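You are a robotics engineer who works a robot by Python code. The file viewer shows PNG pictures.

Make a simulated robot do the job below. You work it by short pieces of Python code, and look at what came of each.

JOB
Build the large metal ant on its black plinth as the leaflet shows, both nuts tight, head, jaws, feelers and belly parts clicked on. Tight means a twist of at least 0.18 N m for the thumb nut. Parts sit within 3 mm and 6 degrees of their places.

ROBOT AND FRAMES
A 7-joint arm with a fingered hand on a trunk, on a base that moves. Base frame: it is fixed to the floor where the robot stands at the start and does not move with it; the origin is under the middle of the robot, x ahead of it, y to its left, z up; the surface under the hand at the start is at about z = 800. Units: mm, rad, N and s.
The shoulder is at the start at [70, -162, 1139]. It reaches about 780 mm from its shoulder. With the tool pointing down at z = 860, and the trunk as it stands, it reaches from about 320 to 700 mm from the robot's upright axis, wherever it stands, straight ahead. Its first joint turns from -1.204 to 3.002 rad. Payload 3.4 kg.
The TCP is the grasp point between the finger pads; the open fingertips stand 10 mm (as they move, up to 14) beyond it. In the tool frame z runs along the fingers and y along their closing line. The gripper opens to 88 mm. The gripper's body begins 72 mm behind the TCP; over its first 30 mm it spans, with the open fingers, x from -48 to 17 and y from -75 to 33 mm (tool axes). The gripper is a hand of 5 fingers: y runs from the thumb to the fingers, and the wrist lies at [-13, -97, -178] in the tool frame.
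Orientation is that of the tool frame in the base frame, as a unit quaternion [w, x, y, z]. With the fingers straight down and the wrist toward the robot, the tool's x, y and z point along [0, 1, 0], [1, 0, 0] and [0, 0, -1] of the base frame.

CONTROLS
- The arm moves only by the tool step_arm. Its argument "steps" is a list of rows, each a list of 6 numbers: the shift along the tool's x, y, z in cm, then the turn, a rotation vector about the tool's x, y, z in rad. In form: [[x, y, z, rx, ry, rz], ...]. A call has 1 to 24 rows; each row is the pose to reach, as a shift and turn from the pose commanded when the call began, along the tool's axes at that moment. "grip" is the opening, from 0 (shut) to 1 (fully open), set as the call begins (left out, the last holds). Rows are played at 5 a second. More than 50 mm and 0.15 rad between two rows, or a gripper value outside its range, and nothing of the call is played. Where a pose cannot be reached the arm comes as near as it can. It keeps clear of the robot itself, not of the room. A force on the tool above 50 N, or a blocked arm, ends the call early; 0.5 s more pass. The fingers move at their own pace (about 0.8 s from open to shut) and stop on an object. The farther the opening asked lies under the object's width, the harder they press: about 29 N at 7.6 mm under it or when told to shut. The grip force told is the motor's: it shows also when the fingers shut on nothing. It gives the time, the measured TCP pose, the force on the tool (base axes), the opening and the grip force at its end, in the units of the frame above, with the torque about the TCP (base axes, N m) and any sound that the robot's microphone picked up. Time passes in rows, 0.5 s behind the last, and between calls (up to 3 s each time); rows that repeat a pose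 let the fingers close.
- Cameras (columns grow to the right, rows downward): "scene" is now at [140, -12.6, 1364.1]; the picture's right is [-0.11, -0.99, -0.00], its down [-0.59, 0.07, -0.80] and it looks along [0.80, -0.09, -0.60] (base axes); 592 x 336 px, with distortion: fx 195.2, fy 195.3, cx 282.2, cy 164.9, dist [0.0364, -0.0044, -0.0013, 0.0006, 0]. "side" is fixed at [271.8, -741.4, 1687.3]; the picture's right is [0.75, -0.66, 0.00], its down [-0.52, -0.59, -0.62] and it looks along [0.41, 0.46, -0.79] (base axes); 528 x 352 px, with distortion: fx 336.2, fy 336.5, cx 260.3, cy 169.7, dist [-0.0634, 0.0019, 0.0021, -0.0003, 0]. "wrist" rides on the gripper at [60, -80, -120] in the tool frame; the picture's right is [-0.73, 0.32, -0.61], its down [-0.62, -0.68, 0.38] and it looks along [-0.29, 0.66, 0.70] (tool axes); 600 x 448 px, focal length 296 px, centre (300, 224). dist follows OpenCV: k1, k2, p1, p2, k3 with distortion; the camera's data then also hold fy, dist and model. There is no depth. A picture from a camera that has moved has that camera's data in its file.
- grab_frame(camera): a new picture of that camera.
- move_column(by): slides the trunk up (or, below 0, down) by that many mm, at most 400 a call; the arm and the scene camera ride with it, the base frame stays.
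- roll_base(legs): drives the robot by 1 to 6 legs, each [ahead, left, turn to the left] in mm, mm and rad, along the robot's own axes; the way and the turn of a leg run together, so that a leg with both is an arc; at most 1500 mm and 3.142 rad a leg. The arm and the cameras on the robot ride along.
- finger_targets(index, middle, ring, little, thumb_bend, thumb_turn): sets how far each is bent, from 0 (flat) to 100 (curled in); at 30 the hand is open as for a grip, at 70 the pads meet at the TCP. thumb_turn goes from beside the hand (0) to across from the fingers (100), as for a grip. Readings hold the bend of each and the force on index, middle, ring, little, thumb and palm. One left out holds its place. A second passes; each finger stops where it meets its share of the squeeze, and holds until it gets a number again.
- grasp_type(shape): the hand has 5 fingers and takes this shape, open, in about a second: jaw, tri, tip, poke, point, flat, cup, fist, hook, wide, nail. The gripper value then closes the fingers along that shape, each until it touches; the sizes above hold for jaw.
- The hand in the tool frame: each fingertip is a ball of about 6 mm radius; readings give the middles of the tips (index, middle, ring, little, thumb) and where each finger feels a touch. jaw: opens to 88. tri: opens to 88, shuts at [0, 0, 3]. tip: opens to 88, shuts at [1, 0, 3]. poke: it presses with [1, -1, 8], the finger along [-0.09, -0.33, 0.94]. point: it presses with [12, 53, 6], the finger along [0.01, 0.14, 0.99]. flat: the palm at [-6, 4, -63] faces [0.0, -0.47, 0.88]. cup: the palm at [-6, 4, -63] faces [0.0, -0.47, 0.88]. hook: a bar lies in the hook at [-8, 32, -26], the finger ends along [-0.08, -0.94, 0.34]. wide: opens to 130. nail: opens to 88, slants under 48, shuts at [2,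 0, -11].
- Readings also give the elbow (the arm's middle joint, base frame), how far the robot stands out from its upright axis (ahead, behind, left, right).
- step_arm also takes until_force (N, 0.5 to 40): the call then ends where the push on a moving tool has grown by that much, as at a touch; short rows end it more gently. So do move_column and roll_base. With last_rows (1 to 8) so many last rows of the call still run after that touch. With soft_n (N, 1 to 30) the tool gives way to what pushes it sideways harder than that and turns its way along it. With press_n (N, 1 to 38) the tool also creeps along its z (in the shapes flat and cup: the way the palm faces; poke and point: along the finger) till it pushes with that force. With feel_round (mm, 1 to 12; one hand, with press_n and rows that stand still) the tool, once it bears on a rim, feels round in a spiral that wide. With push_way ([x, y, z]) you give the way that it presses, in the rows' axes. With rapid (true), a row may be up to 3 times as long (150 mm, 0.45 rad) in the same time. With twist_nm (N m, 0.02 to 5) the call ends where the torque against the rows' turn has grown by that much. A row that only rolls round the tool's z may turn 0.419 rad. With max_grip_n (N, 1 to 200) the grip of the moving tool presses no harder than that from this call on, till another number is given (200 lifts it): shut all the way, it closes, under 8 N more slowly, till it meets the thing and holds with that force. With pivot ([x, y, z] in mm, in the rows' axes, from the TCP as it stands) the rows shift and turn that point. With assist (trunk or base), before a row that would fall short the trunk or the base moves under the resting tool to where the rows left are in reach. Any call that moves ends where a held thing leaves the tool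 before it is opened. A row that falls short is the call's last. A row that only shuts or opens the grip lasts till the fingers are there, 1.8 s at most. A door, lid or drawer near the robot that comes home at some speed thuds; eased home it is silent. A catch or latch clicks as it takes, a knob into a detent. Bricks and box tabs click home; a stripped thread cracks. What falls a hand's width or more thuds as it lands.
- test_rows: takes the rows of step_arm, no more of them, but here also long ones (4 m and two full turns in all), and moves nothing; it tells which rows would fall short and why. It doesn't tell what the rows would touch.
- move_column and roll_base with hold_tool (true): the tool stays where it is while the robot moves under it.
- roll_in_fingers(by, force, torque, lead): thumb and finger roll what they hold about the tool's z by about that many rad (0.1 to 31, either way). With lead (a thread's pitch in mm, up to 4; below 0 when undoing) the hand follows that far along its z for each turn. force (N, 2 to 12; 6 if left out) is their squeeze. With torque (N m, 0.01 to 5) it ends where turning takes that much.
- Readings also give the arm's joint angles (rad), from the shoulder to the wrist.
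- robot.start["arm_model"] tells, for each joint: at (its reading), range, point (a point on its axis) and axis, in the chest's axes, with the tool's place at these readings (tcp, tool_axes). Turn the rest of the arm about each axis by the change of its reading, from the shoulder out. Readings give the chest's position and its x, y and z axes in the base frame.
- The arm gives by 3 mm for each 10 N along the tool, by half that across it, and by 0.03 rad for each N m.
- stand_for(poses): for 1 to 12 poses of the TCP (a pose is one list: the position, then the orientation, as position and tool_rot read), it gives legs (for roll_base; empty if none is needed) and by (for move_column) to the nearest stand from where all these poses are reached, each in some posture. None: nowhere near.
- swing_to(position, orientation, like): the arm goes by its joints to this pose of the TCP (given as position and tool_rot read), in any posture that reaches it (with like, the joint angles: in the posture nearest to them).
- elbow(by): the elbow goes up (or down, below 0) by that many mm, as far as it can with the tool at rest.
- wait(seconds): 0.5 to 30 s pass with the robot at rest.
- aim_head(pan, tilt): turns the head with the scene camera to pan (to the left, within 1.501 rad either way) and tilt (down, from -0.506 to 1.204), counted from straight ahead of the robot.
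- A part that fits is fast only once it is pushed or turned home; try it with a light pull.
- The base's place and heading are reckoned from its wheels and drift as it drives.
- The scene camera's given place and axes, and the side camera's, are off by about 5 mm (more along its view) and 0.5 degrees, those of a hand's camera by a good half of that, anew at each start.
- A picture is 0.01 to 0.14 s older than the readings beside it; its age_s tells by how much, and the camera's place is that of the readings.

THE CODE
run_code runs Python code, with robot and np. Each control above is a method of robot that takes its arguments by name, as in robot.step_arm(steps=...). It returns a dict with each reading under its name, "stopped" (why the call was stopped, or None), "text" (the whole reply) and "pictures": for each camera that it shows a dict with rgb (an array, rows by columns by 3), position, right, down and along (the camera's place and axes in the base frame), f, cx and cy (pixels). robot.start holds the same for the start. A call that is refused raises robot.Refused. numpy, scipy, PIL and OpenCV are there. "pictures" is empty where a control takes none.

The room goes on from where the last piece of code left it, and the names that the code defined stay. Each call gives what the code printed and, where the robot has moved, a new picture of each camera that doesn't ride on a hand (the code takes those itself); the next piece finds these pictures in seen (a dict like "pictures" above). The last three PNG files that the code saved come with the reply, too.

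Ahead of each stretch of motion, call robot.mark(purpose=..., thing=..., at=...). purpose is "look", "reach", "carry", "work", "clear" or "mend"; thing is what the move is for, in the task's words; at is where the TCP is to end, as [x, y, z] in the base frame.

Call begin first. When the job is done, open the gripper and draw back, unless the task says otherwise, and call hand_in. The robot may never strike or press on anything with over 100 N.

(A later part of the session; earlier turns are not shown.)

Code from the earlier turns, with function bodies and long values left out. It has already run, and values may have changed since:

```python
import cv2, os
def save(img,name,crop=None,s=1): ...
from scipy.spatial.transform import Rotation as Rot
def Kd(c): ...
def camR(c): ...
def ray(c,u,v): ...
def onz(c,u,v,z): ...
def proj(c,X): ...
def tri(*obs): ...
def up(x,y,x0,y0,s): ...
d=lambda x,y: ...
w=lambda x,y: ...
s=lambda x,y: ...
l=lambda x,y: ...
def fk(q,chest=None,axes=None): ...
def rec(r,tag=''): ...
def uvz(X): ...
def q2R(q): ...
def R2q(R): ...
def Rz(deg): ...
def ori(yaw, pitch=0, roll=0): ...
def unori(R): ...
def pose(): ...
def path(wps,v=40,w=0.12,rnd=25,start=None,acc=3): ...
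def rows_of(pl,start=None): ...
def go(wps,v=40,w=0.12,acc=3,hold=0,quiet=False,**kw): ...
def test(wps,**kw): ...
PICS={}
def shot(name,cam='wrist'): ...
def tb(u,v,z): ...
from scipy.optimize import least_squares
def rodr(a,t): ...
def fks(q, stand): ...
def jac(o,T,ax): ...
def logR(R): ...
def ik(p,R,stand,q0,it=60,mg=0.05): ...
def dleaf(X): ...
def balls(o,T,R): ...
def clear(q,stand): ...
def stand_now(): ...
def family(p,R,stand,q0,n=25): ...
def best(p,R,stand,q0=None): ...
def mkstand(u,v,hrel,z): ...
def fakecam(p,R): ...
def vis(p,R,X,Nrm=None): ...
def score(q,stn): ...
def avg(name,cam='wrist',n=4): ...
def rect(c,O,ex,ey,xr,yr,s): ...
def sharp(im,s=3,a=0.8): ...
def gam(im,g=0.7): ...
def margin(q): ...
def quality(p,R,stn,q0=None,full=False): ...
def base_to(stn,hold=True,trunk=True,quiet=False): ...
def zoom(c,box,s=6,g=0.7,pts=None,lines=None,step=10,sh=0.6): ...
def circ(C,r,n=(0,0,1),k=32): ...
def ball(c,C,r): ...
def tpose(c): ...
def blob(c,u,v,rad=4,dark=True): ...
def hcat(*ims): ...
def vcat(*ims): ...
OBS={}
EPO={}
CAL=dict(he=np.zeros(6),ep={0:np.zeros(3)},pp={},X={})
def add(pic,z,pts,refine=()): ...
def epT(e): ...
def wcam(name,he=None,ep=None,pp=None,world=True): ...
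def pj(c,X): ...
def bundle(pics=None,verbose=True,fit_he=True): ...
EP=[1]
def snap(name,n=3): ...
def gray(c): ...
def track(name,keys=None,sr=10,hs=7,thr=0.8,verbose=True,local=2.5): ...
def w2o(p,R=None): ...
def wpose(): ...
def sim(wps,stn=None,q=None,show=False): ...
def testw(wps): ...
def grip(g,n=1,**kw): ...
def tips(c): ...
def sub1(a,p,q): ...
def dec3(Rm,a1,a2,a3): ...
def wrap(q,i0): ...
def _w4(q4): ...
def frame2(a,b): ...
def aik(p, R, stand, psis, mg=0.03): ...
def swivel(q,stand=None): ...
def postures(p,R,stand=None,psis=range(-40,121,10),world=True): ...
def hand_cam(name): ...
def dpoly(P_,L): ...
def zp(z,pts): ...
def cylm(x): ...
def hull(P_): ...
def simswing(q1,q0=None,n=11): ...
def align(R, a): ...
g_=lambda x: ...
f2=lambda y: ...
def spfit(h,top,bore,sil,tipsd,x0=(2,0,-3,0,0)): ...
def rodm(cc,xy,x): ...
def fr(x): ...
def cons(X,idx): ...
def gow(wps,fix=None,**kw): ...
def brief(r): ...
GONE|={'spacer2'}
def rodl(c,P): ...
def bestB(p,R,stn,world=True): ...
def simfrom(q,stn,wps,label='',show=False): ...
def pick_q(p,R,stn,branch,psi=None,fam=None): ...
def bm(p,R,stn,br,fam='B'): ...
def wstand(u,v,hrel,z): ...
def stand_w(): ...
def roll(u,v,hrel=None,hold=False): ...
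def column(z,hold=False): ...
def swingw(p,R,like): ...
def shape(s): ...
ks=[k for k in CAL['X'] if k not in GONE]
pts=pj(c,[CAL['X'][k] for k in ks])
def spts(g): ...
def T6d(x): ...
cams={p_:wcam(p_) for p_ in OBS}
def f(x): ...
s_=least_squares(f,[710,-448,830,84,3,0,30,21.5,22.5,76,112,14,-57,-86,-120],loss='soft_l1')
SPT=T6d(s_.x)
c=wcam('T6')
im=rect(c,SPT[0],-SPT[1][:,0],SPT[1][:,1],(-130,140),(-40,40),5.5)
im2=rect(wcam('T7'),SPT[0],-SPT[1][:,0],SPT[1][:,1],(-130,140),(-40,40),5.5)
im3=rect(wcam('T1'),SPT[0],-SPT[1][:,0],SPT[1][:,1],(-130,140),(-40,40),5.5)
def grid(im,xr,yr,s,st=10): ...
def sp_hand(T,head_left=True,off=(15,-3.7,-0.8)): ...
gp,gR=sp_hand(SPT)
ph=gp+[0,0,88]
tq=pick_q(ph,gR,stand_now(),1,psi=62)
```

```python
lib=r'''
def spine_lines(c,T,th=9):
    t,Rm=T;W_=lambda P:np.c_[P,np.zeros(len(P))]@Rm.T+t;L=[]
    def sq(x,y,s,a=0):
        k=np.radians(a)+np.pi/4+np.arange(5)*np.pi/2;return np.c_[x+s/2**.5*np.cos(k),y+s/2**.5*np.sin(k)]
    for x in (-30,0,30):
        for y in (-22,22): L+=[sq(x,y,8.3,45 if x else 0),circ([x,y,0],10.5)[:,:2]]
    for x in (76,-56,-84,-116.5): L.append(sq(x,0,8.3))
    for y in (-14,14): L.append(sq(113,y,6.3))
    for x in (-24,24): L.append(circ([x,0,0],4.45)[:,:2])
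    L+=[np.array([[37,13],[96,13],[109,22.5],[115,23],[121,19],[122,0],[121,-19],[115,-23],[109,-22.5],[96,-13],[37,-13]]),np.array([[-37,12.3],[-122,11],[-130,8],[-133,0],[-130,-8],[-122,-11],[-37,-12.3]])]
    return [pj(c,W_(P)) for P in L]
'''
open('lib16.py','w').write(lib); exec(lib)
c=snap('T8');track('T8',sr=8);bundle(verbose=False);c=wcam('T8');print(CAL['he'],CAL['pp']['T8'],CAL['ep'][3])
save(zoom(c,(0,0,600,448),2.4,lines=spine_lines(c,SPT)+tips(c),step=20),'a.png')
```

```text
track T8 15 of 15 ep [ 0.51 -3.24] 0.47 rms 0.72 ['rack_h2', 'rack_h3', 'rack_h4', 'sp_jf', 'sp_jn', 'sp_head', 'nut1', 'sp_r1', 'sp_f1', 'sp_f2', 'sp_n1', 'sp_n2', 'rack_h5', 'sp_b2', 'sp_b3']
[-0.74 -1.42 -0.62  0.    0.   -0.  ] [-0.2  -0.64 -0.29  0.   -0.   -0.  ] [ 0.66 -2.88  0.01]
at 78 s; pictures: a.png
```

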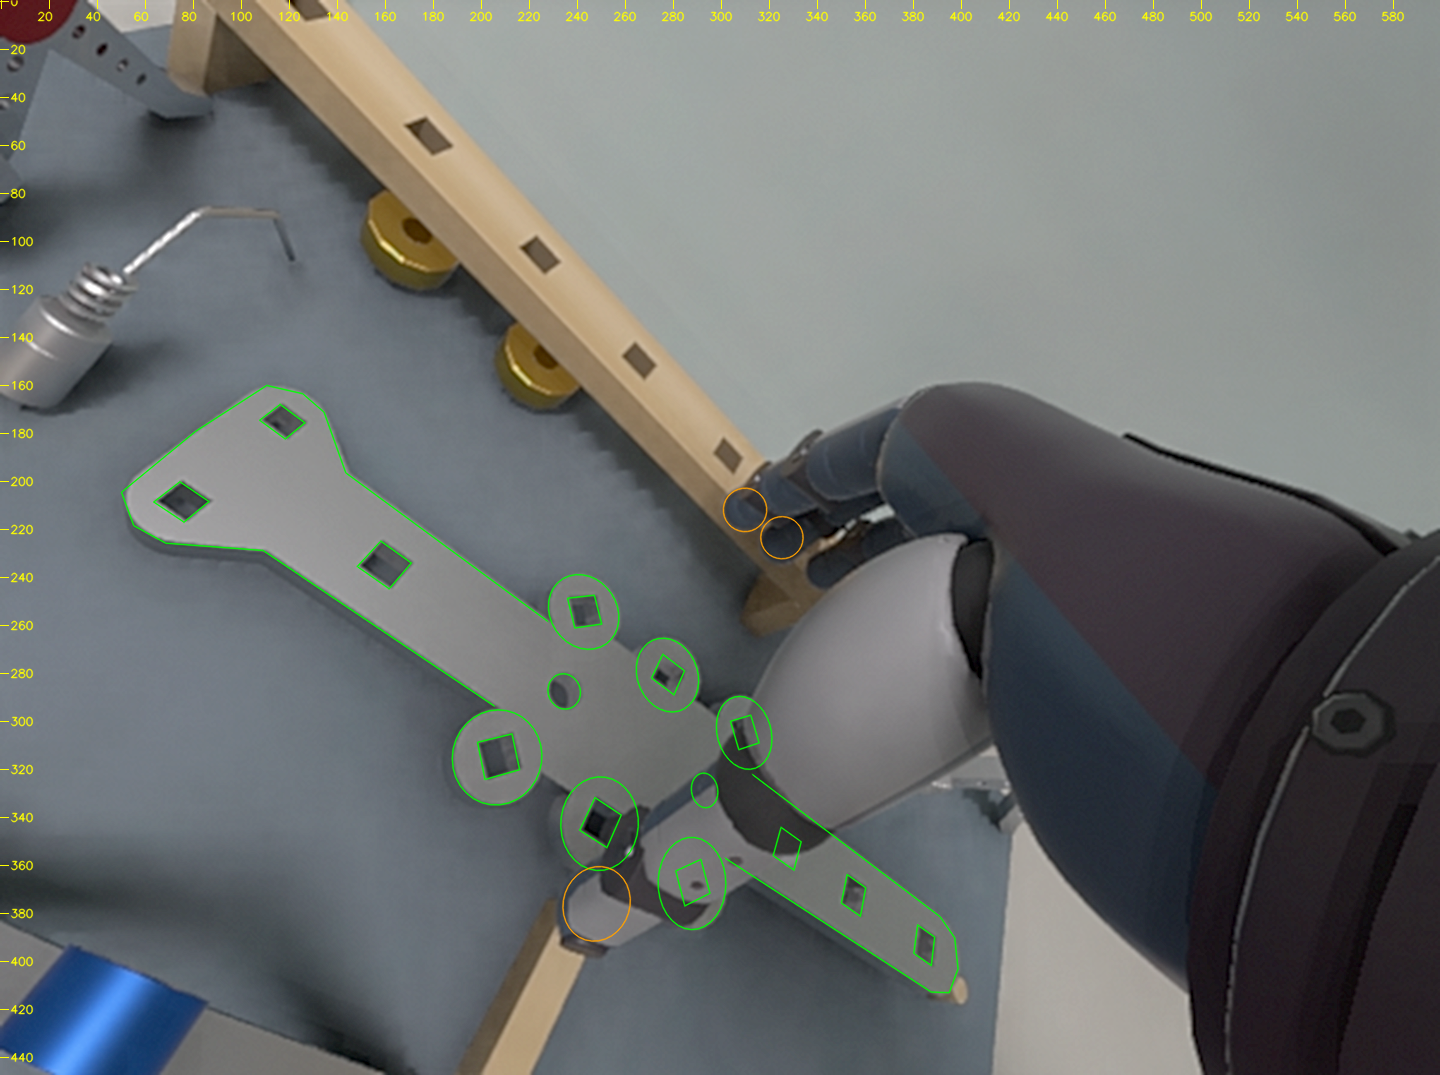

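```python
lib=r'''
def locoff(name):
    c=wcam(name);p,R=tpose(PICS[name]);Re,te=epT(CAL['ep'][EPO[name]]);return c['tp']-(Re@p+te)
'''
open('lib17.py','w').write(lib); exec(lib)
lo=locoff('T8')
r=gow([(gp-lo+[0,0,18],gR,12),(gp-lo,gR,7)],grip=0.75,until_force=5)
print(r['fingertips'])
c=snap('G3');track('G3',sr=6);bundle(verbose=False);c=wcam('G3');print(locoff('G3'),'TCP in spine',SPT[1].T@(c['tp']-SPT[0]))
print([(SPT[1].T@(c['tp']+c['tR']@np.array(t)-SPT[0])).round(1).tolist() for t in r['fingertips']])
save(zoom(c,(150,170,400,420),4,lines=spine_lines(c,SPT)+tips(c)),'a.png')
```

```text
t 81.2 F [0.1, 0.7, 0.2] T [-0.02, -0.01, 0.01] w 66.1 ff 0.0 [0.1, 0.1, 0.0, 0.1, 0.0, 0.0] q [1.269, 1.051, -1.861, 0.78, -1.986, 0.74, -1.951]
   world [ 715.97 -435.14  827.  ] [-7.22  0.13 -3.16] err [ 0.57 -2.17 -1.95] psi 62 clear 261
[[4.3, 38.6, 3.0], [-8.5, 38.9, 2.0], [-23.8, 38.4, -0.3], [-35.9, 40.0, -12.2], [0.2, -39.8, 1.7]]
track G3 16 of 16 ep [ 1.16 -2.48] 0.58 rms 1.02 ['rack_h3', 'rack_h4', 'sp_jf', 'sp_jn', 'sp_head', 'nut1', 'nut2', 'sp_r1', 'sp_f1', 'sp_n1', 'st2a', 'st2b', 'rack_h5', 'sp_b1', 'sp_b2', 'sp_b3']
[0.09 0.28 0.47] TCP in spine [14.18 -4.71 -2.04]
[[18.4, -43.3, -5.0], [5.6, -43.6, -4.0], [-9.7, -43.1, -1.8], [-21.8, -44.6, 10.1], [14.5, 35.1, -3.8]]
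at 81 s; pictures: scene, side, a.png
```

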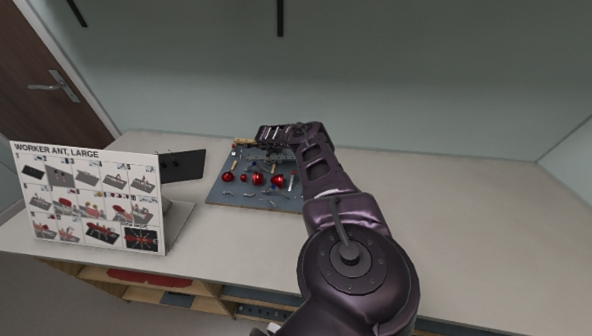

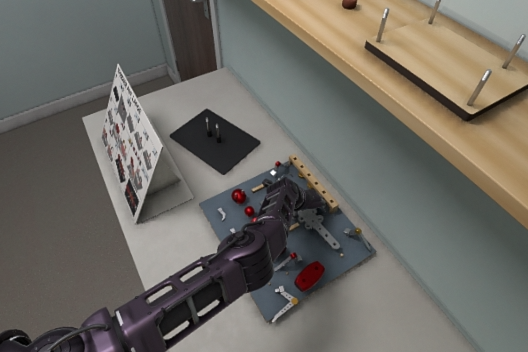

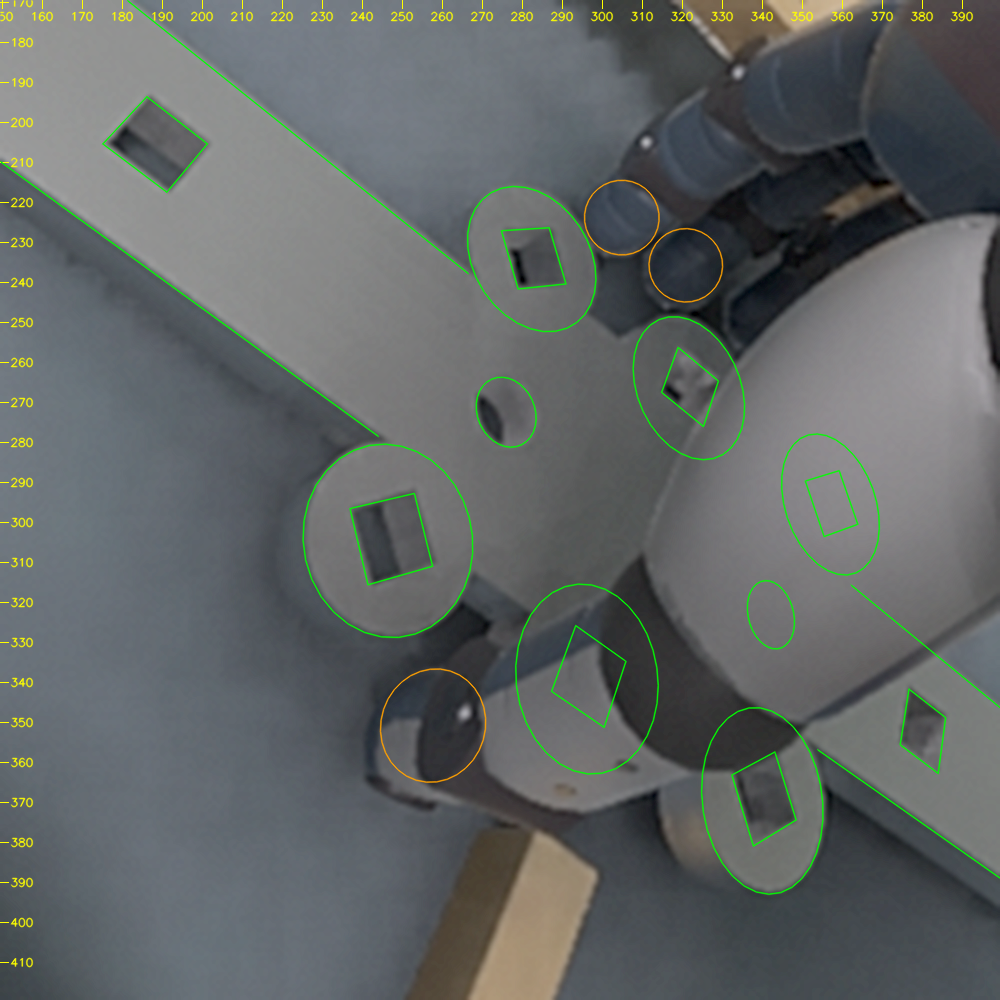

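```python
r=rec(robot.step_arm(steps=[[0,0,0.1,0,0,0]]*5,grip=0.50,max_grip_n=16));brief(r);print(r['fingertips'])
c=snap('G3b')
save(zoom(c,(150,170,400,420),4,lines=spine_lines(c,SPT)+tips(c)),'a.png')
```

```text
t 83.6 F [0.8, -0.3, -0.3] T [0.02, 0.0, 0.01] w 44.6 ff 5.5 [2.1, 3.5, 1.1, 0.1, 6.7, 0.1] q [1.265, 1.044, -1.859, 0.768, -1.979, 0.737, -1.955]
   > mean force: [0.38, 0.46, 0.12]
   > touch: [[7.5, 24.8, 3.1], [-10.7, 24.8, 3.0], [-21.2, 24.9, 0.3], -, [-0.4, -26.6, 3.1]]
[[5.1, 27.5, 3.3], [-8.5, 30.0, 3.0], [-23.0, 28.6, -0.2], [-36.2, 24.1, -9.2], [0.6, -28.6, 1.8]]
at 84 s; pictures: scene, side, a.png
```

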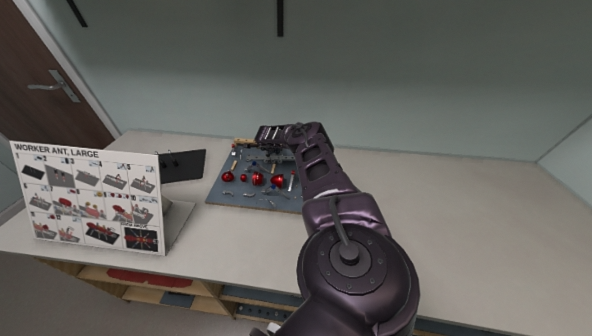

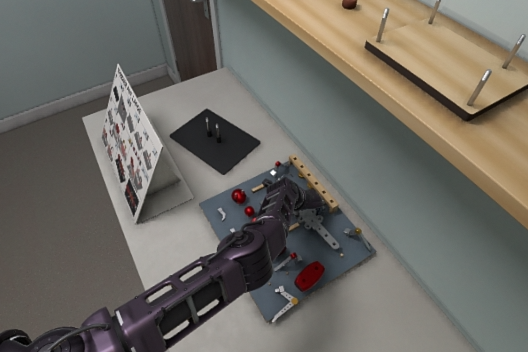

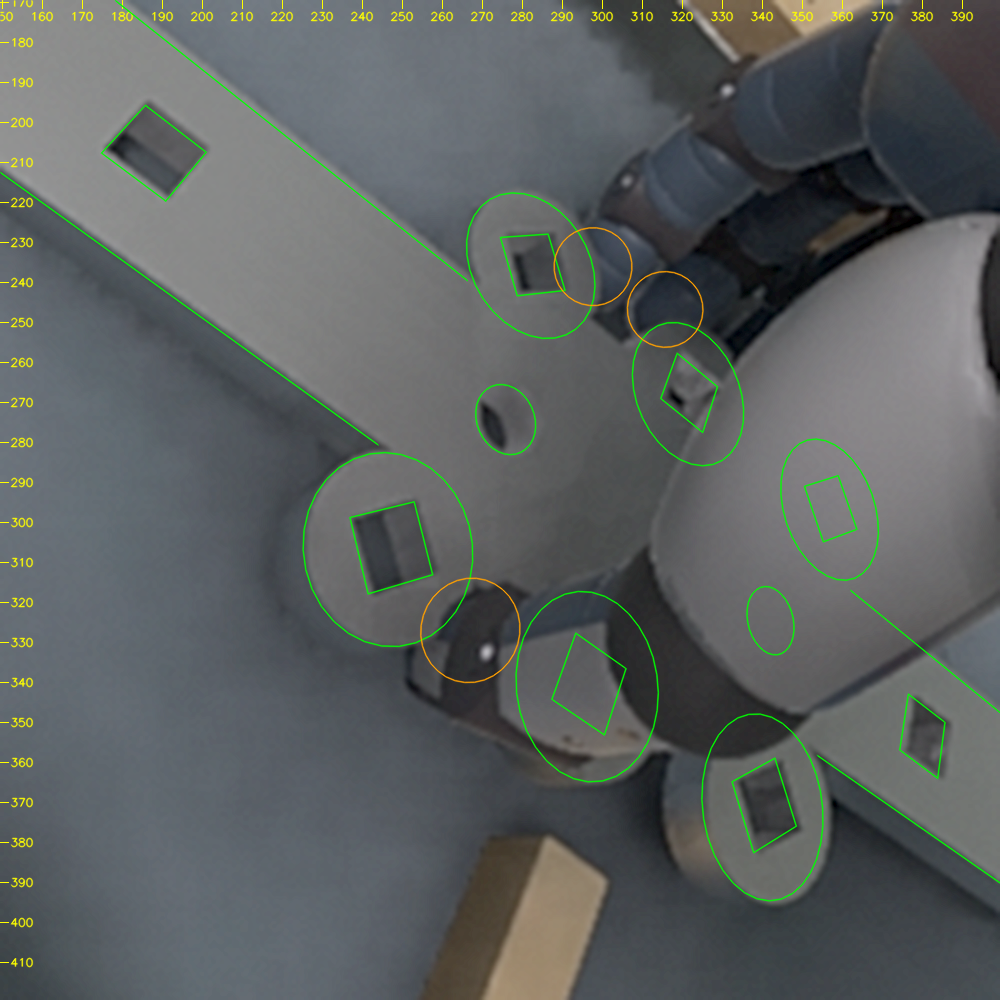

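```python
r=grip(0.43,n=3,max_grip_n=14)
robot.mark(purpose="carry",thing="spine plate",at=tb(580,-630,812).tolist())
p,R=wpose()
r=gow([(p+[0,0,20],R,6)],hold=2)
c=snap('G3c');h=hand_cam('G3c')
# spine pose in the tool frame, as it lay
c0=wcam('G3');SPH=(c0['tR'].T@(SPT[0]-c0['tp']),c0['tR'].T@SPT[1])
save(zoom(c,(0,50,480,448),2.8,lines=spine_lines(h,SPH),step=20),'a.png')
```

```text
t 84.3 F [-0.7, -0.8, 0.1] T [0.03, -0.03, -0.03] w 41.9 ff 14.1 [5.1, 7.2, 2.5, 0.2, 14.5, 0.1] q [1.265, 1.044, -1.859, 0.77, -1.981, 0.737, -1.955]
   > mean force: [-0.1, 0.0, 0.56]
   > touch: [[6.2, 23.3, 3.3], [-9.7, 27.3, 3.5], [-21.0, 25.8, -0.8], -, [-0.1, -24.2, 2.4]]
   tips [[4.1, 23.9, 2.4], [-9.2, 30.4, 4.3], [-23.0, 28.6, -0.2], [-36.2, 24.1, -9.2], [0.8, -28.8, 3.4]]
t 86.4 F [0.1, 0.7, -2.2] T [0.03, -0.03, 0.01] w 40.8 ff 11.1 [6.1, 7.9, 2.9, 0.1, 13.5, 0.1] q [1.321, 1.093, -1.857, 0.846, -2.007, 0.784, -1.96]
   > mean force: [-0.16, -0.05, -1.83]
   > touch: [[7.8, 22.6, 3.1], [-9.8, 26.3, 4.0], [-21.1, 25.4, -0.2], -, [-1.6, -24.8, 2.2]]
   world [ 714.59 -434.02  845.4 ] [-6.81  0.05 -3.24] err [-1.8  0.5 -2.5] psi 65 clear 260
at 86 s; pictures: scene, side, a.png
```

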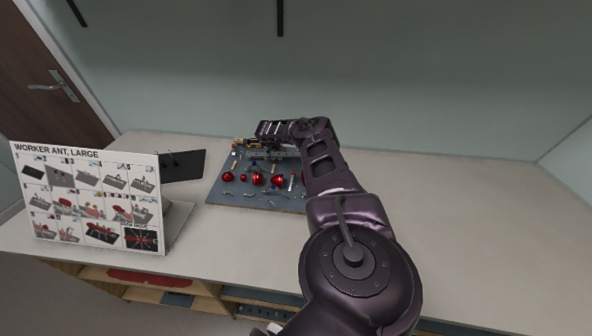

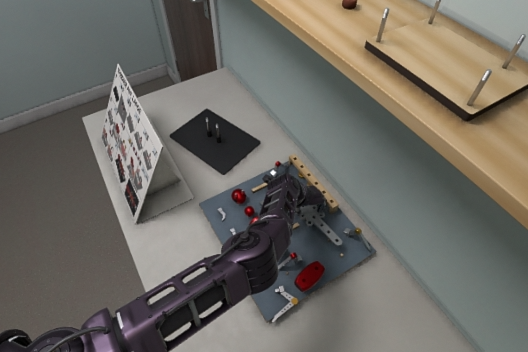

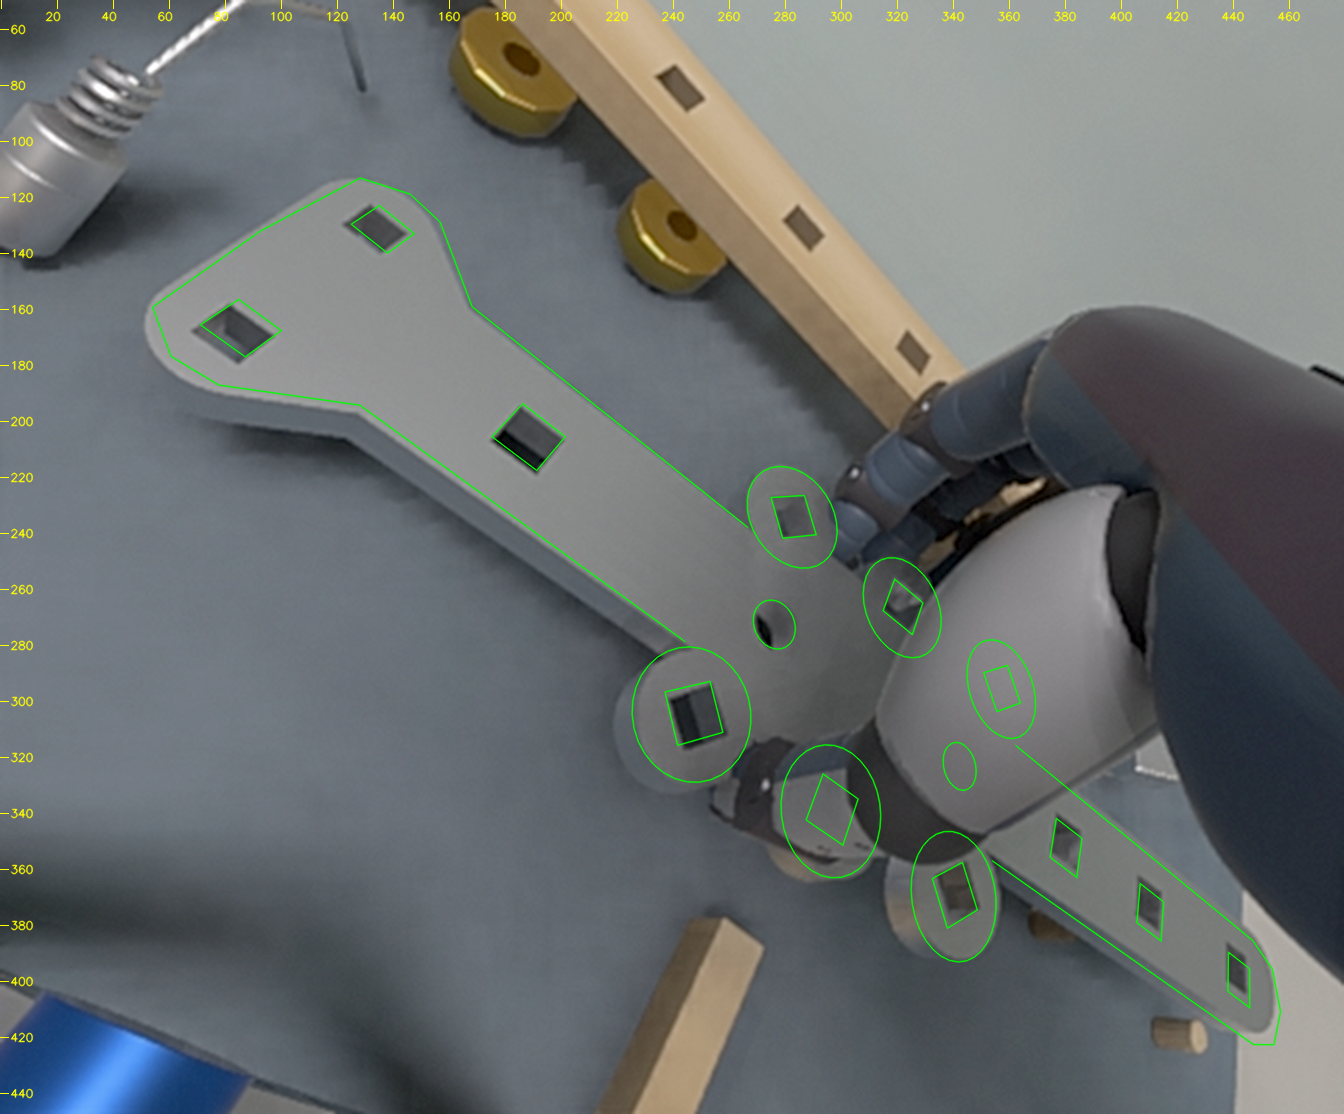

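```python
GONE|={k for k in CAL['X'] if k.startswith('sp_')}
p,R=wpose()
Dn=tb(580,-625,812)
wps=[(np.r_[p[:2],905],R,25),(tb(740,-370,925),ori(-25)),(tb(600,-590,925),ori(-100)),(Dn+[0,0,25],ori(-110))]
q=sim(wps,show=True);print(swivel(q))
testw([(w[0],w[1]) for w in wps]+[(Dn-[0,0,3],ori(-110))])
```

```text
True [ 1.31  1.07 -1.85  0.78 -1.96  0.78 -2.02] 261
True [ 1.37  1.1  -1.85  0.84 -1.98  0.82 -2.02] 258
True [ 1.43  1.14 -1.85  0.92 -2.01  0.89 -2.01] 253
True [ 1.48  1.22 -1.85  1.05 -2.07  0.97 -1.91] 253
True [ 1.52  1.32 -1.86  1.22 -2.14  1.07 -1.75] 260
True [ 1.55  1.41 -1.85  1.36 -2.19  1.17 -1.61] 269
True [ 1.56  1.47 -1.85  1.45 -2.21  1.27 -1.49] 278
True [ 1.56  1.52 -1.85  1.52 -2.22  1.35 -1.38] 287
False [ 2.26  1.54 -2.57  1.57 -2.2   1.41 -1.26] 292
False [ 2.21  1.53 -2.57  1.54 -2.16  1.41 -1.17] 298
False [ 2.16  1.53 -2.57  1.5  -2.11  1.41 -1.09] 306
False [ 2.11  1.52 -2.57  1.47 -2.06  1.41 -1.01] 316
False [ 2.06  1.52 -2.57  1.44 -2.02  1.41 -0.93] 328
False [ 2.02  1.53 -2.57  1.41 -1.97  1.41 -0.85] 341
False [ 1.97  1.54 -2.57  1.38 -1.91  1.41 -0.78] 355
False [ 1.93  1.55 -2.57  1.35 -1.86  1.41 -0.71] 371
True [ 0.35  1.93 -1.07  1.81 -1.69  1.4  -0.45] 378
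True [ 0.34  1.92 -1.14  1.8  -1.66  1.35 -0.39] 391
True [ 0.33  1.87 -1.22  1.75 -1.65  1.27 -0.32] 405
True [ 0.31  1.82 -1.27  1.71 -1.65  1.22 -0.28] 416
True [ 0.3   1.8  -1.29  1.69 -1.64  1.2  -0.27] 420
sim ok False clear min 253 end 420 margin 0.00 elbow z max 1270 q end [ 0.3   1.8  -1.29  1.69 -1.64  1.2  -0.27] rows 21
36.31895152859729
would fall short: row 3, 4, 5 (row 3: joint 6 at its end (1 is at the shoulder); short by 211.0 mm and 1.047 rad; another posture of the arm reaches the last pose; with assist the robot looks for a place from which the rows are in reach)
at 86 s; pictures: scene, side
```

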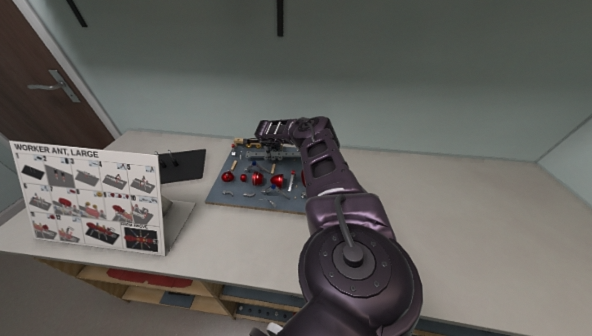

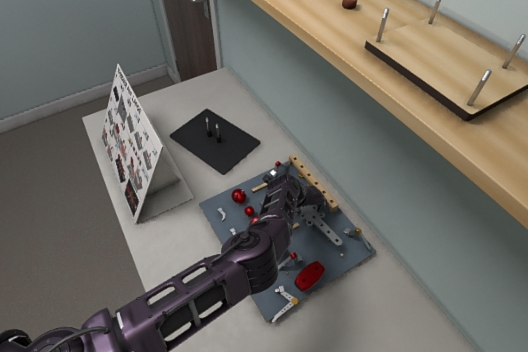

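```python
def testp(wps,n=24):
    Re,te=epT(CAL['ep'][EP[0]]);pl=path([(Re.T@(np.array(w[0],float)-te),None if w[1] is None else Re.T@w[1],*w[2:]) for w in wps])
    idx=np.unique(np.linspace(0,len(pl)-1,min(n,len(pl))).round().astype(int));r=robot.test_rows(steps=rows_of([pl[i] for i in idx]));print(r['text'].split('\n')[0])
for Dn,y1 in ((tb(590,-635,812),-25),(tb(600,-650,812),-35)):
    wps=[(np.r_[p[:2],903],R,25),(tb(730,-440,905),ori(-10)),(tb(625,-630,895),ori(y1)),(Dn+[0,0,45],ori(-90)),(Dn+[0,0,22],ori(-112))]
    q=sim(wps);print(swivel(q));testp(wps+[(Dn-[0,0,3],ori(-112))])
    postures(Dn,ori(68),psis=range(0,81,20))
```

```text
sim ok True clear min 254 end 434 margin 0.00 elbow z max 1200 q end [ 1.22  1.8  -1.98  1.61 -1.78  1.41 -0.34] rows 27
52.12842559750254
every row is in reach
  psi 0 [ 0.55  1.78 -2.13  1.28 -2.33 -0.9  -2.57] clear 466 margin 0.43 elbow [ 454. -654. 1210.]
  psi 0 [ 0.55  1.78 -2.13  1.28  0.81  0.9   0.57] clear 466 margin 0.44 elbow [ 454. -654. 1210.]
  psi 20 [ 1.11  1.9  -2.38  1.28 -2.77 -0.77 -2.32] clear 466 margin 0.09 elbow [ 425. -694. 1202.]
  psi 20 [ 1.11  1.9  -2.38  1.28  0.37  0.77  0.82] clear 466 margin 0.18 elbow [ 425. -694. 1202.]
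  psi 40 [ 1.45  2.04 -2.4   1.28 -0.13  0.75  1.14] clear 466 margin 0.17 elbow [ 394. -727. 1179.]
  psi 60 [ 1.71  2.18 -2.33  1.28  2.53 -0.83 -1.7 ] clear 466 margin 0.23 elbow [ 363. -746. 1143.]
  psi 60 [ 1.71  2.18 -2.33  1.28 -0.61  0.83  1.44] clear 466 margin 0.23 elbow [ 363. -746. 1143.]
  psi 80 [ 1.94  2.31 -2.22  1.28  2.14 -0.99 -1.51] clear 466 margin 0.26 elbow [ 338. -751. 1099.]
  psi 80 [ 1.94  2.31 -2.22  1.28 -1.    0.99  1.63] clear 466 margin 0.26 elbow [ 338. -751. 1099.]
sim ok True clear min 254 end 450 margin 0.00 elbow z max 1194 q end [ 1.31  1.82 -2.06  1.55 -1.8   1.41 -0.41] rows 25
53.013825462979334
every row is in reach
  psi 0 [ 0.72  1.76 -2.3   1.17 -2.38 -0.96 -2.52] clear 466 margin 0.26 elbow [ 452. -658. 1199.]
  psi 0 [ 0.72  1.76 -2.3   1.17  0.76  0.96  0.63] clear 466 margin 0.26 elbow [ 452. -658. 1199.]
  psi 20 [ 1.21  1.89 -2.48  1.17 -2.8  -0.85 -2.29] clear 466 margin 0.06 elbow [ 425. -695. 1192.]
  psi 20 [ 1.21  1.89 -2.48  1.17  0.34  0.85  0.85] clear 466 margin 0.09 elbow [ 425. -695. 1192.]
  psi 40 [ 1.51  2.03 -2.45  1.17 -0.13  0.83  1.13] clear 466 margin 0.12 elbow [ 396. -724. 1171.]
  psi 60 [ 1.74  2.16 -2.35  1.17  2.56 -0.9  -1.75] clear 466 margin 0.21 elbow [ 369. -741. 1138.]
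  psi 60 [ 1.74  2.16 -2.35  1.17 -0.58  0.9   1.39] clear 466 margin 0.21 elbow [ 369. -741. 1138.]
  psi 80 [ 1.96  2.28 -2.23  1.17  2.18 -1.04 -1.57] clear 466 margin 0.29 elbow [ 346. -746. 1098.]
  psi 80 [ 1.96  2.28 -2.23  1.17 -0.96  1.04  1.57] clear 466 margin 0.29 elbow [ 346. -746. 1098.]
at 86 s; pictures: scene, side
```

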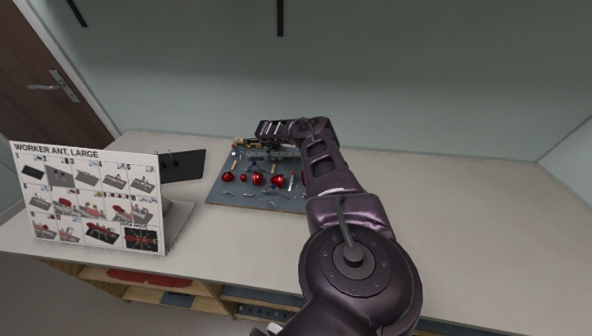

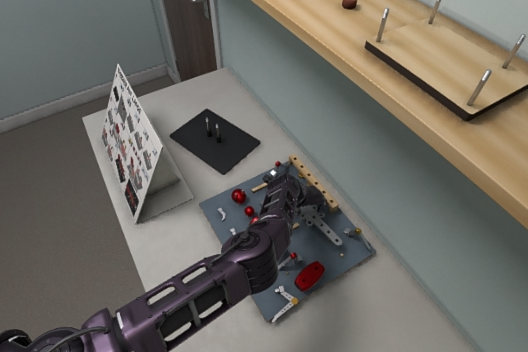

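```python
Dn=tb(590,-635,812)
wps=[(np.r_[p[:2],905],R,22),(tb(730,-440,907),ori(-10)),(tb(625,-630,897),ori(-25)),(Dn+[0,0,45],ori(-90)),(Dn+[0,0,20],ori(-112))]
r=gow(wps,v=32,w=0.11)
c=snap('G3d');h=hand_cam('G3d')
save(zoom(c,(0,50,480,448),2.5,lines=spine_lines(h,SPH),step=20),'a.png')
```

```text
t 94.5 F [-0.2, 0.1, -2.3] T [0.0, -0.01, 0.02] w 40.5 ff 9.7 [5.1, 7.6, 2.3, 0.1, 12.3, 0.1] q [0.752, 1.794, -1.637, 1.648, -1.696, 1.302, -0.304]
   > touch: [[8.4, 21.8, 4.5], [-10.1, 26.5, 3.6], [-21.3, 26.0, 0.1], -, [-1.8, -25.0, 2.7]]
   world [ 463.35 -732.44  832.4 ] [-112.16    0.02   -0.11] err [1.52 1.05 0.4 ] psi 44 clear 432
at 94 s; pictures: scene, side, a.png
```

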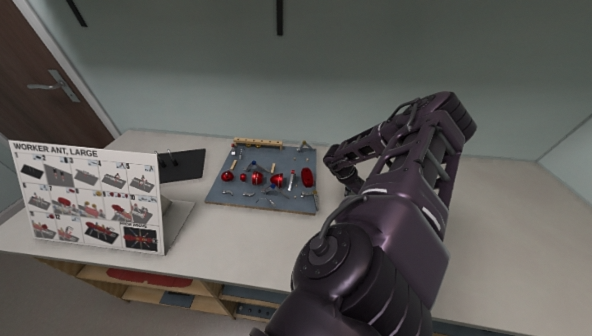

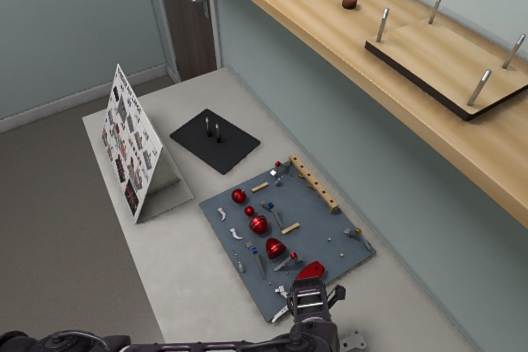

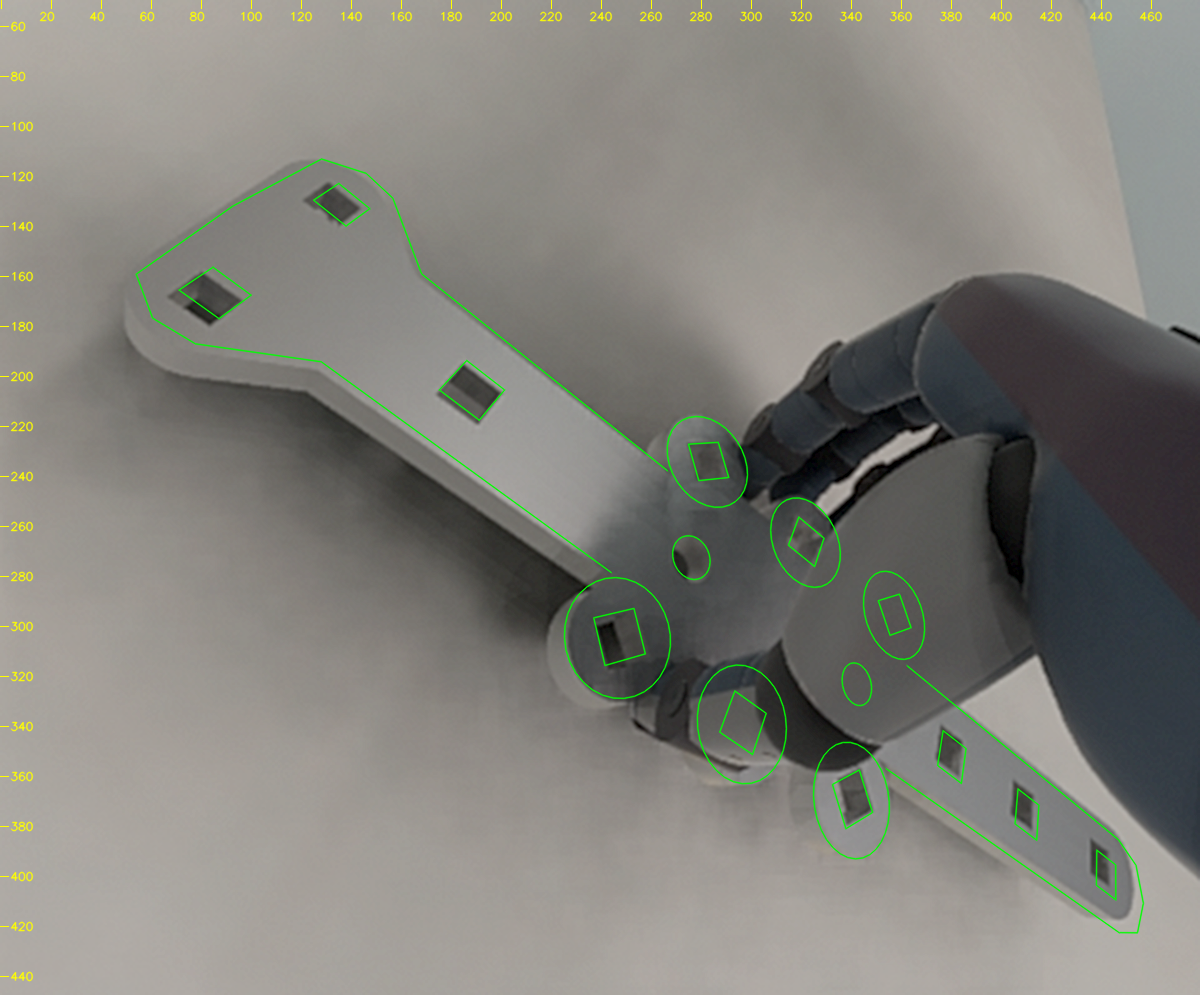

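```python
p,R=wpose()
r=gow([(np.r_[p[:2],819],R,5),(np.r_[p[:2],804],R,2.5)],acc=1,until_force=3.5)
c=snap('G3e');h=hand_cam('G3e')
save(zoom(c,(0,50,480,448),2.5,lines=spine_lines(h,SPH),step=20),'a.png')
print(SPH[0],r['fingertips'])
```

```text
t 96.6 F [-0.6, -0.5, -0.1] T [-0.06, -0.03, 0.0] w 40.3 ff 11.0 [6.9, 8.6, 2.5, 0.1, 12.8, 0.1] q [0.73, 1.738, -1.67, 1.604, -1.696, 1.248, -0.286]
   > touch: [[7.6, 22.7, 3.3], [-11.1, 27.3, 3.7], [-21.0, 25.4, 0.0], -, [-0.5, -25.1, 3.0]]
   > stopped in row 8: the force on the tool changed by as much as was asked; the commanded pose now lies on the row's line, as far along as the tool got
   world [ 462.55 -732.15  810.7 ] [-112.16    0.13   -0.09] err [-0.8  0.3  6.7] psi 41 clear 434
[-14.19  -4.68  -2.08] [[4.9, 23.6, 4.0], [-10.8, 30.7, 3.7], [-23.3, 28.0, 0.4], [-35.5, 23.2, -10.5], [1.0, -27.5, 2.9]]
at 97 s; pictures: scene, side, a.png
```

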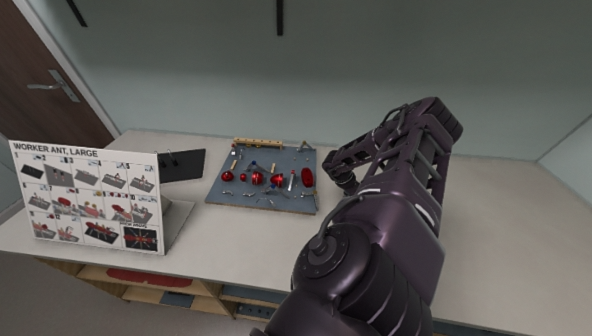

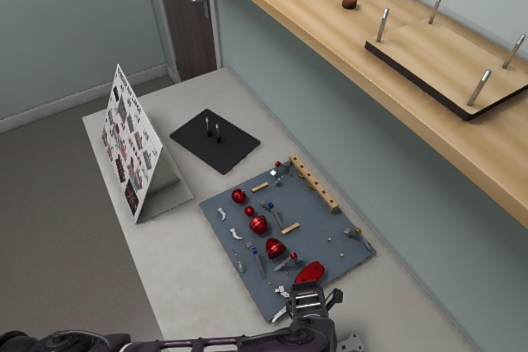

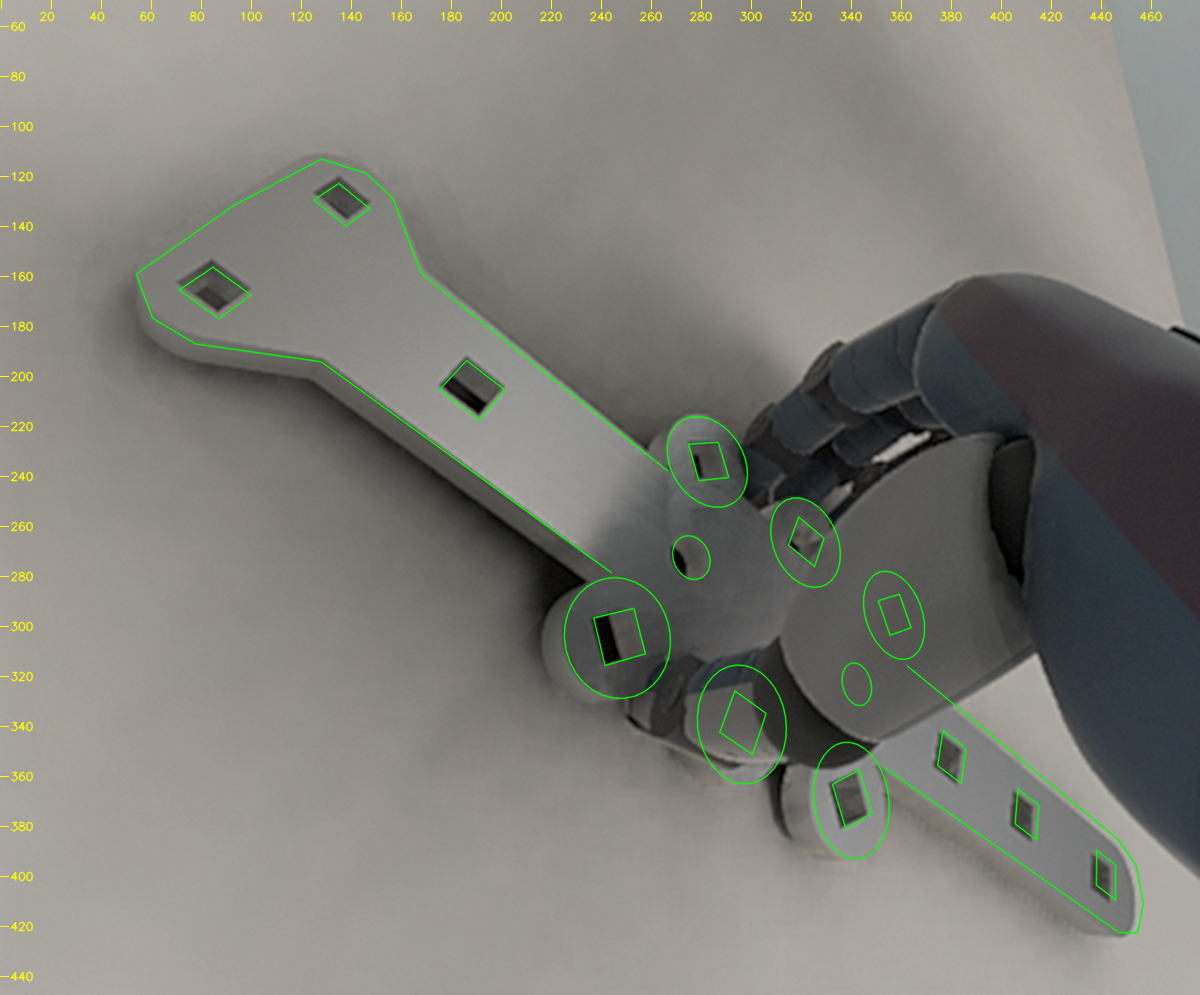

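```python
p,R=wpose();SPT2=(p+R@SPH[0],R@SPH[1]);yw=np.degrees(np.arctan2(SPT2[1][1,0],SPT2[1][0,0]));SPT2=(np.r_[SPT2[0][:2],812.8],Rz(yw));print(SPT2[0],yw)
robot.mark(purpose="clear",thing="spine plate",at=(p+[0,0,40]).tolist())
r=rec(robot.step_arm(steps=[[0,0,-0.05,0,0,0]]*2,grip=0.72));brief(r)
gp,gR=sp_hand(SPT2,False,(-15,4.3,-1.8));print(gp,unori(gR))
y0=unori(R)[0];y1=unori(gR)[0]
wps=[(p+[0,0,30],R,15),(p+[-10,10,50],ori(y0+60)),(gp+[0,0,50],ori(y0+120)),(gp+[0,0,40],gR)]
q=sim(wps,show=True);print(swivel(q));testp(wps+[(gp,gR)])
```

```text
[ 451.18 -722.46  812.8 ] -22.038547313604486
t 98.0 F [0.3, -0.9, 0.5] T [0.03, -0.01, 0.03] w 64.0 ff 0.0 [0.0, 0.0, 0.0, 0.0, 0.0, 0.0] q [0.73, 1.74, -1.67, 1.604, -1.695, 1.248, -0.288]
[ 438.89 -712.85  811.  ] [67.96 -0.    0.  ]
True [ 0.74  1.73 -1.66  1.57 -1.68  1.26 -0.32] 435
True [ 0.75  1.76 -1.64  1.6  -1.68  1.29 -0.32] 433
True [ 0.75  1.79 -1.62  1.64 -1.7   1.31 -0.33] 431
True [ 0.75  1.82 -1.61  1.7  -1.76  1.3  -0.36] 427
True [ 0.74  1.84 -1.61  1.76 -1.84  1.28 -0.39] 425
True [ 0.72  1.87 -1.62  1.82 -1.92  1.24 -0.42] 424
True [ 0.71  1.9  -1.63  1.88 -2.01  1.21 -0.46] 425
True [ 0.7   1.92 -1.64  1.93 -2.09  1.17 -0.49] 428
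True [ 0.69  1.95 -1.65  1.97 -2.18  1.12 -0.52] 431
True [ 0.67  1.97 -1.67  2.02 -2.27  1.08 -0.55] 437
True [ 0.66  2.   -1.69  2.05 -2.37  1.02 -0.58] 443
True [ 0.66  2.02 -1.71  2.08 -2.47  0.97 -0.61] 447
True [ 0.65  2.04 -1.74  2.1  -2.57  0.91 -0.63] 446
True [ 0.65  2.06 -1.78  2.11 -2.69  0.85 -0.65] 448
True [ 0.66  2.08 -1.82  2.12 -2.8   0.79 -0.66] 451
True [ 0.81  2.12 -1.92  2.12 -2.86  0.75 -0.8 ] 455
True [ 1.04  2.2  -2.03  2.11 -2.85  0.7  -1.06] 461
True [ 1.12  2.24 -2.07  2.1  -2.86  0.63 -1.22] 465
True [ 1.18  2.28 -2.1   2.08 -2.85  0.54 -1.38] 465
True [ 1.19  2.3  -2.11  2.06 -2.86  0.43 -1.48] 465
True [ 1.19  2.31 -2.11  2.02 -2.86  0.32 -1.59] 465
True [ 1.17  2.31 -2.12  1.98 -2.86  0.21 -1.67] 465
True [ 1.15  2.29 -2.12  1.94 -2.86  0.09 -1.76] 465
True [ 1.13  2.27 -2.13  1.89 -2.86 -0.02 -1.83] 465
True [ 1.1   2.25 -2.13  1.84 -2.86 -0.14 -1.91] 465
True [ 1.07  2.22 -2.13  1.78 -2.86 -0.25 -1.98] 465
True [ 1.03  2.18 -2.13  1.73 -2.86 -0.36 -2.05] 465
True [ 0.99  2.15 -2.12  1.67 -2.86 -0.46 -2.12] 465
True [ 0.95  2.1  -2.12  1.61 -2.86 -0.56 -2.19] 465
True [ 0.91  2.07 -2.11  1.57 -2.86 -0.63 -2.24] 465
True [ 0.9   2.06 -2.1   1.56 -2.86 -0.66 -2.26] 465
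sim ok True clear min 424 end 465 margin 0.00 elbow z max 1276 q end [ 0.9   2.06 -2.1   1.56 -2.86 -0.66 -2.26] rows 31
24.853426195183793
every row is in reach
at 98 s; pictures: scene, side
```

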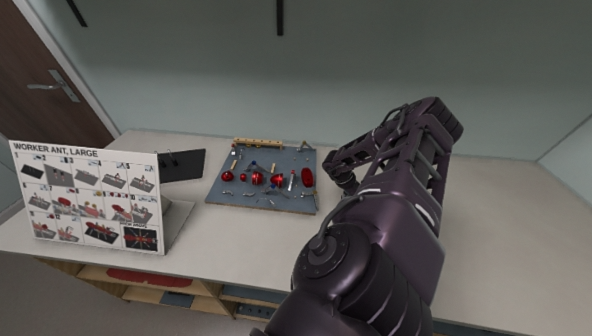

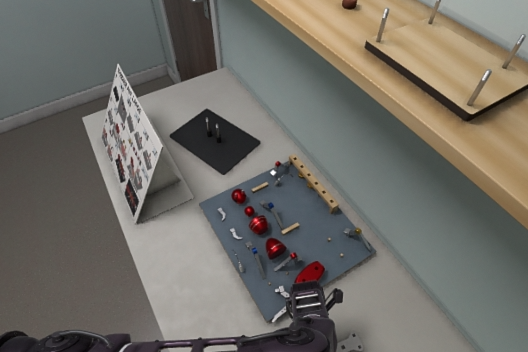

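```python
robot.mark(purpose="reach",thing="spine plate",at=gp.tolist())
wps[-1]=(gp+[0,0,32],gR)
r=gow(wps,w=0.14,grip=0.75)
c=snap('G4')
save(zoom(c,(0,50,480,448),2.8,lines=spine_lines(c,SPT2)+tips(c),step=20),'a.png')
```

```text
t 104.4 F [-0.2, 0.3, 0.0] T [-0.01, -0.03, -0.02] w 67.1 ff 0.0 [0.0, 0.0, 0.0, 0.0, 0.0, 0.0] q [0.819, 2.032, -2.117, 1.573, -2.697, -0.665, -2.41]
   world [ 437.46 -713.5   842.5 ] [68.09  0.13 -0.09] err [-1.43 -0.64 -0.5 ] psi 19 clear 465
at 104 s; pictures: scene, side, a.png
```

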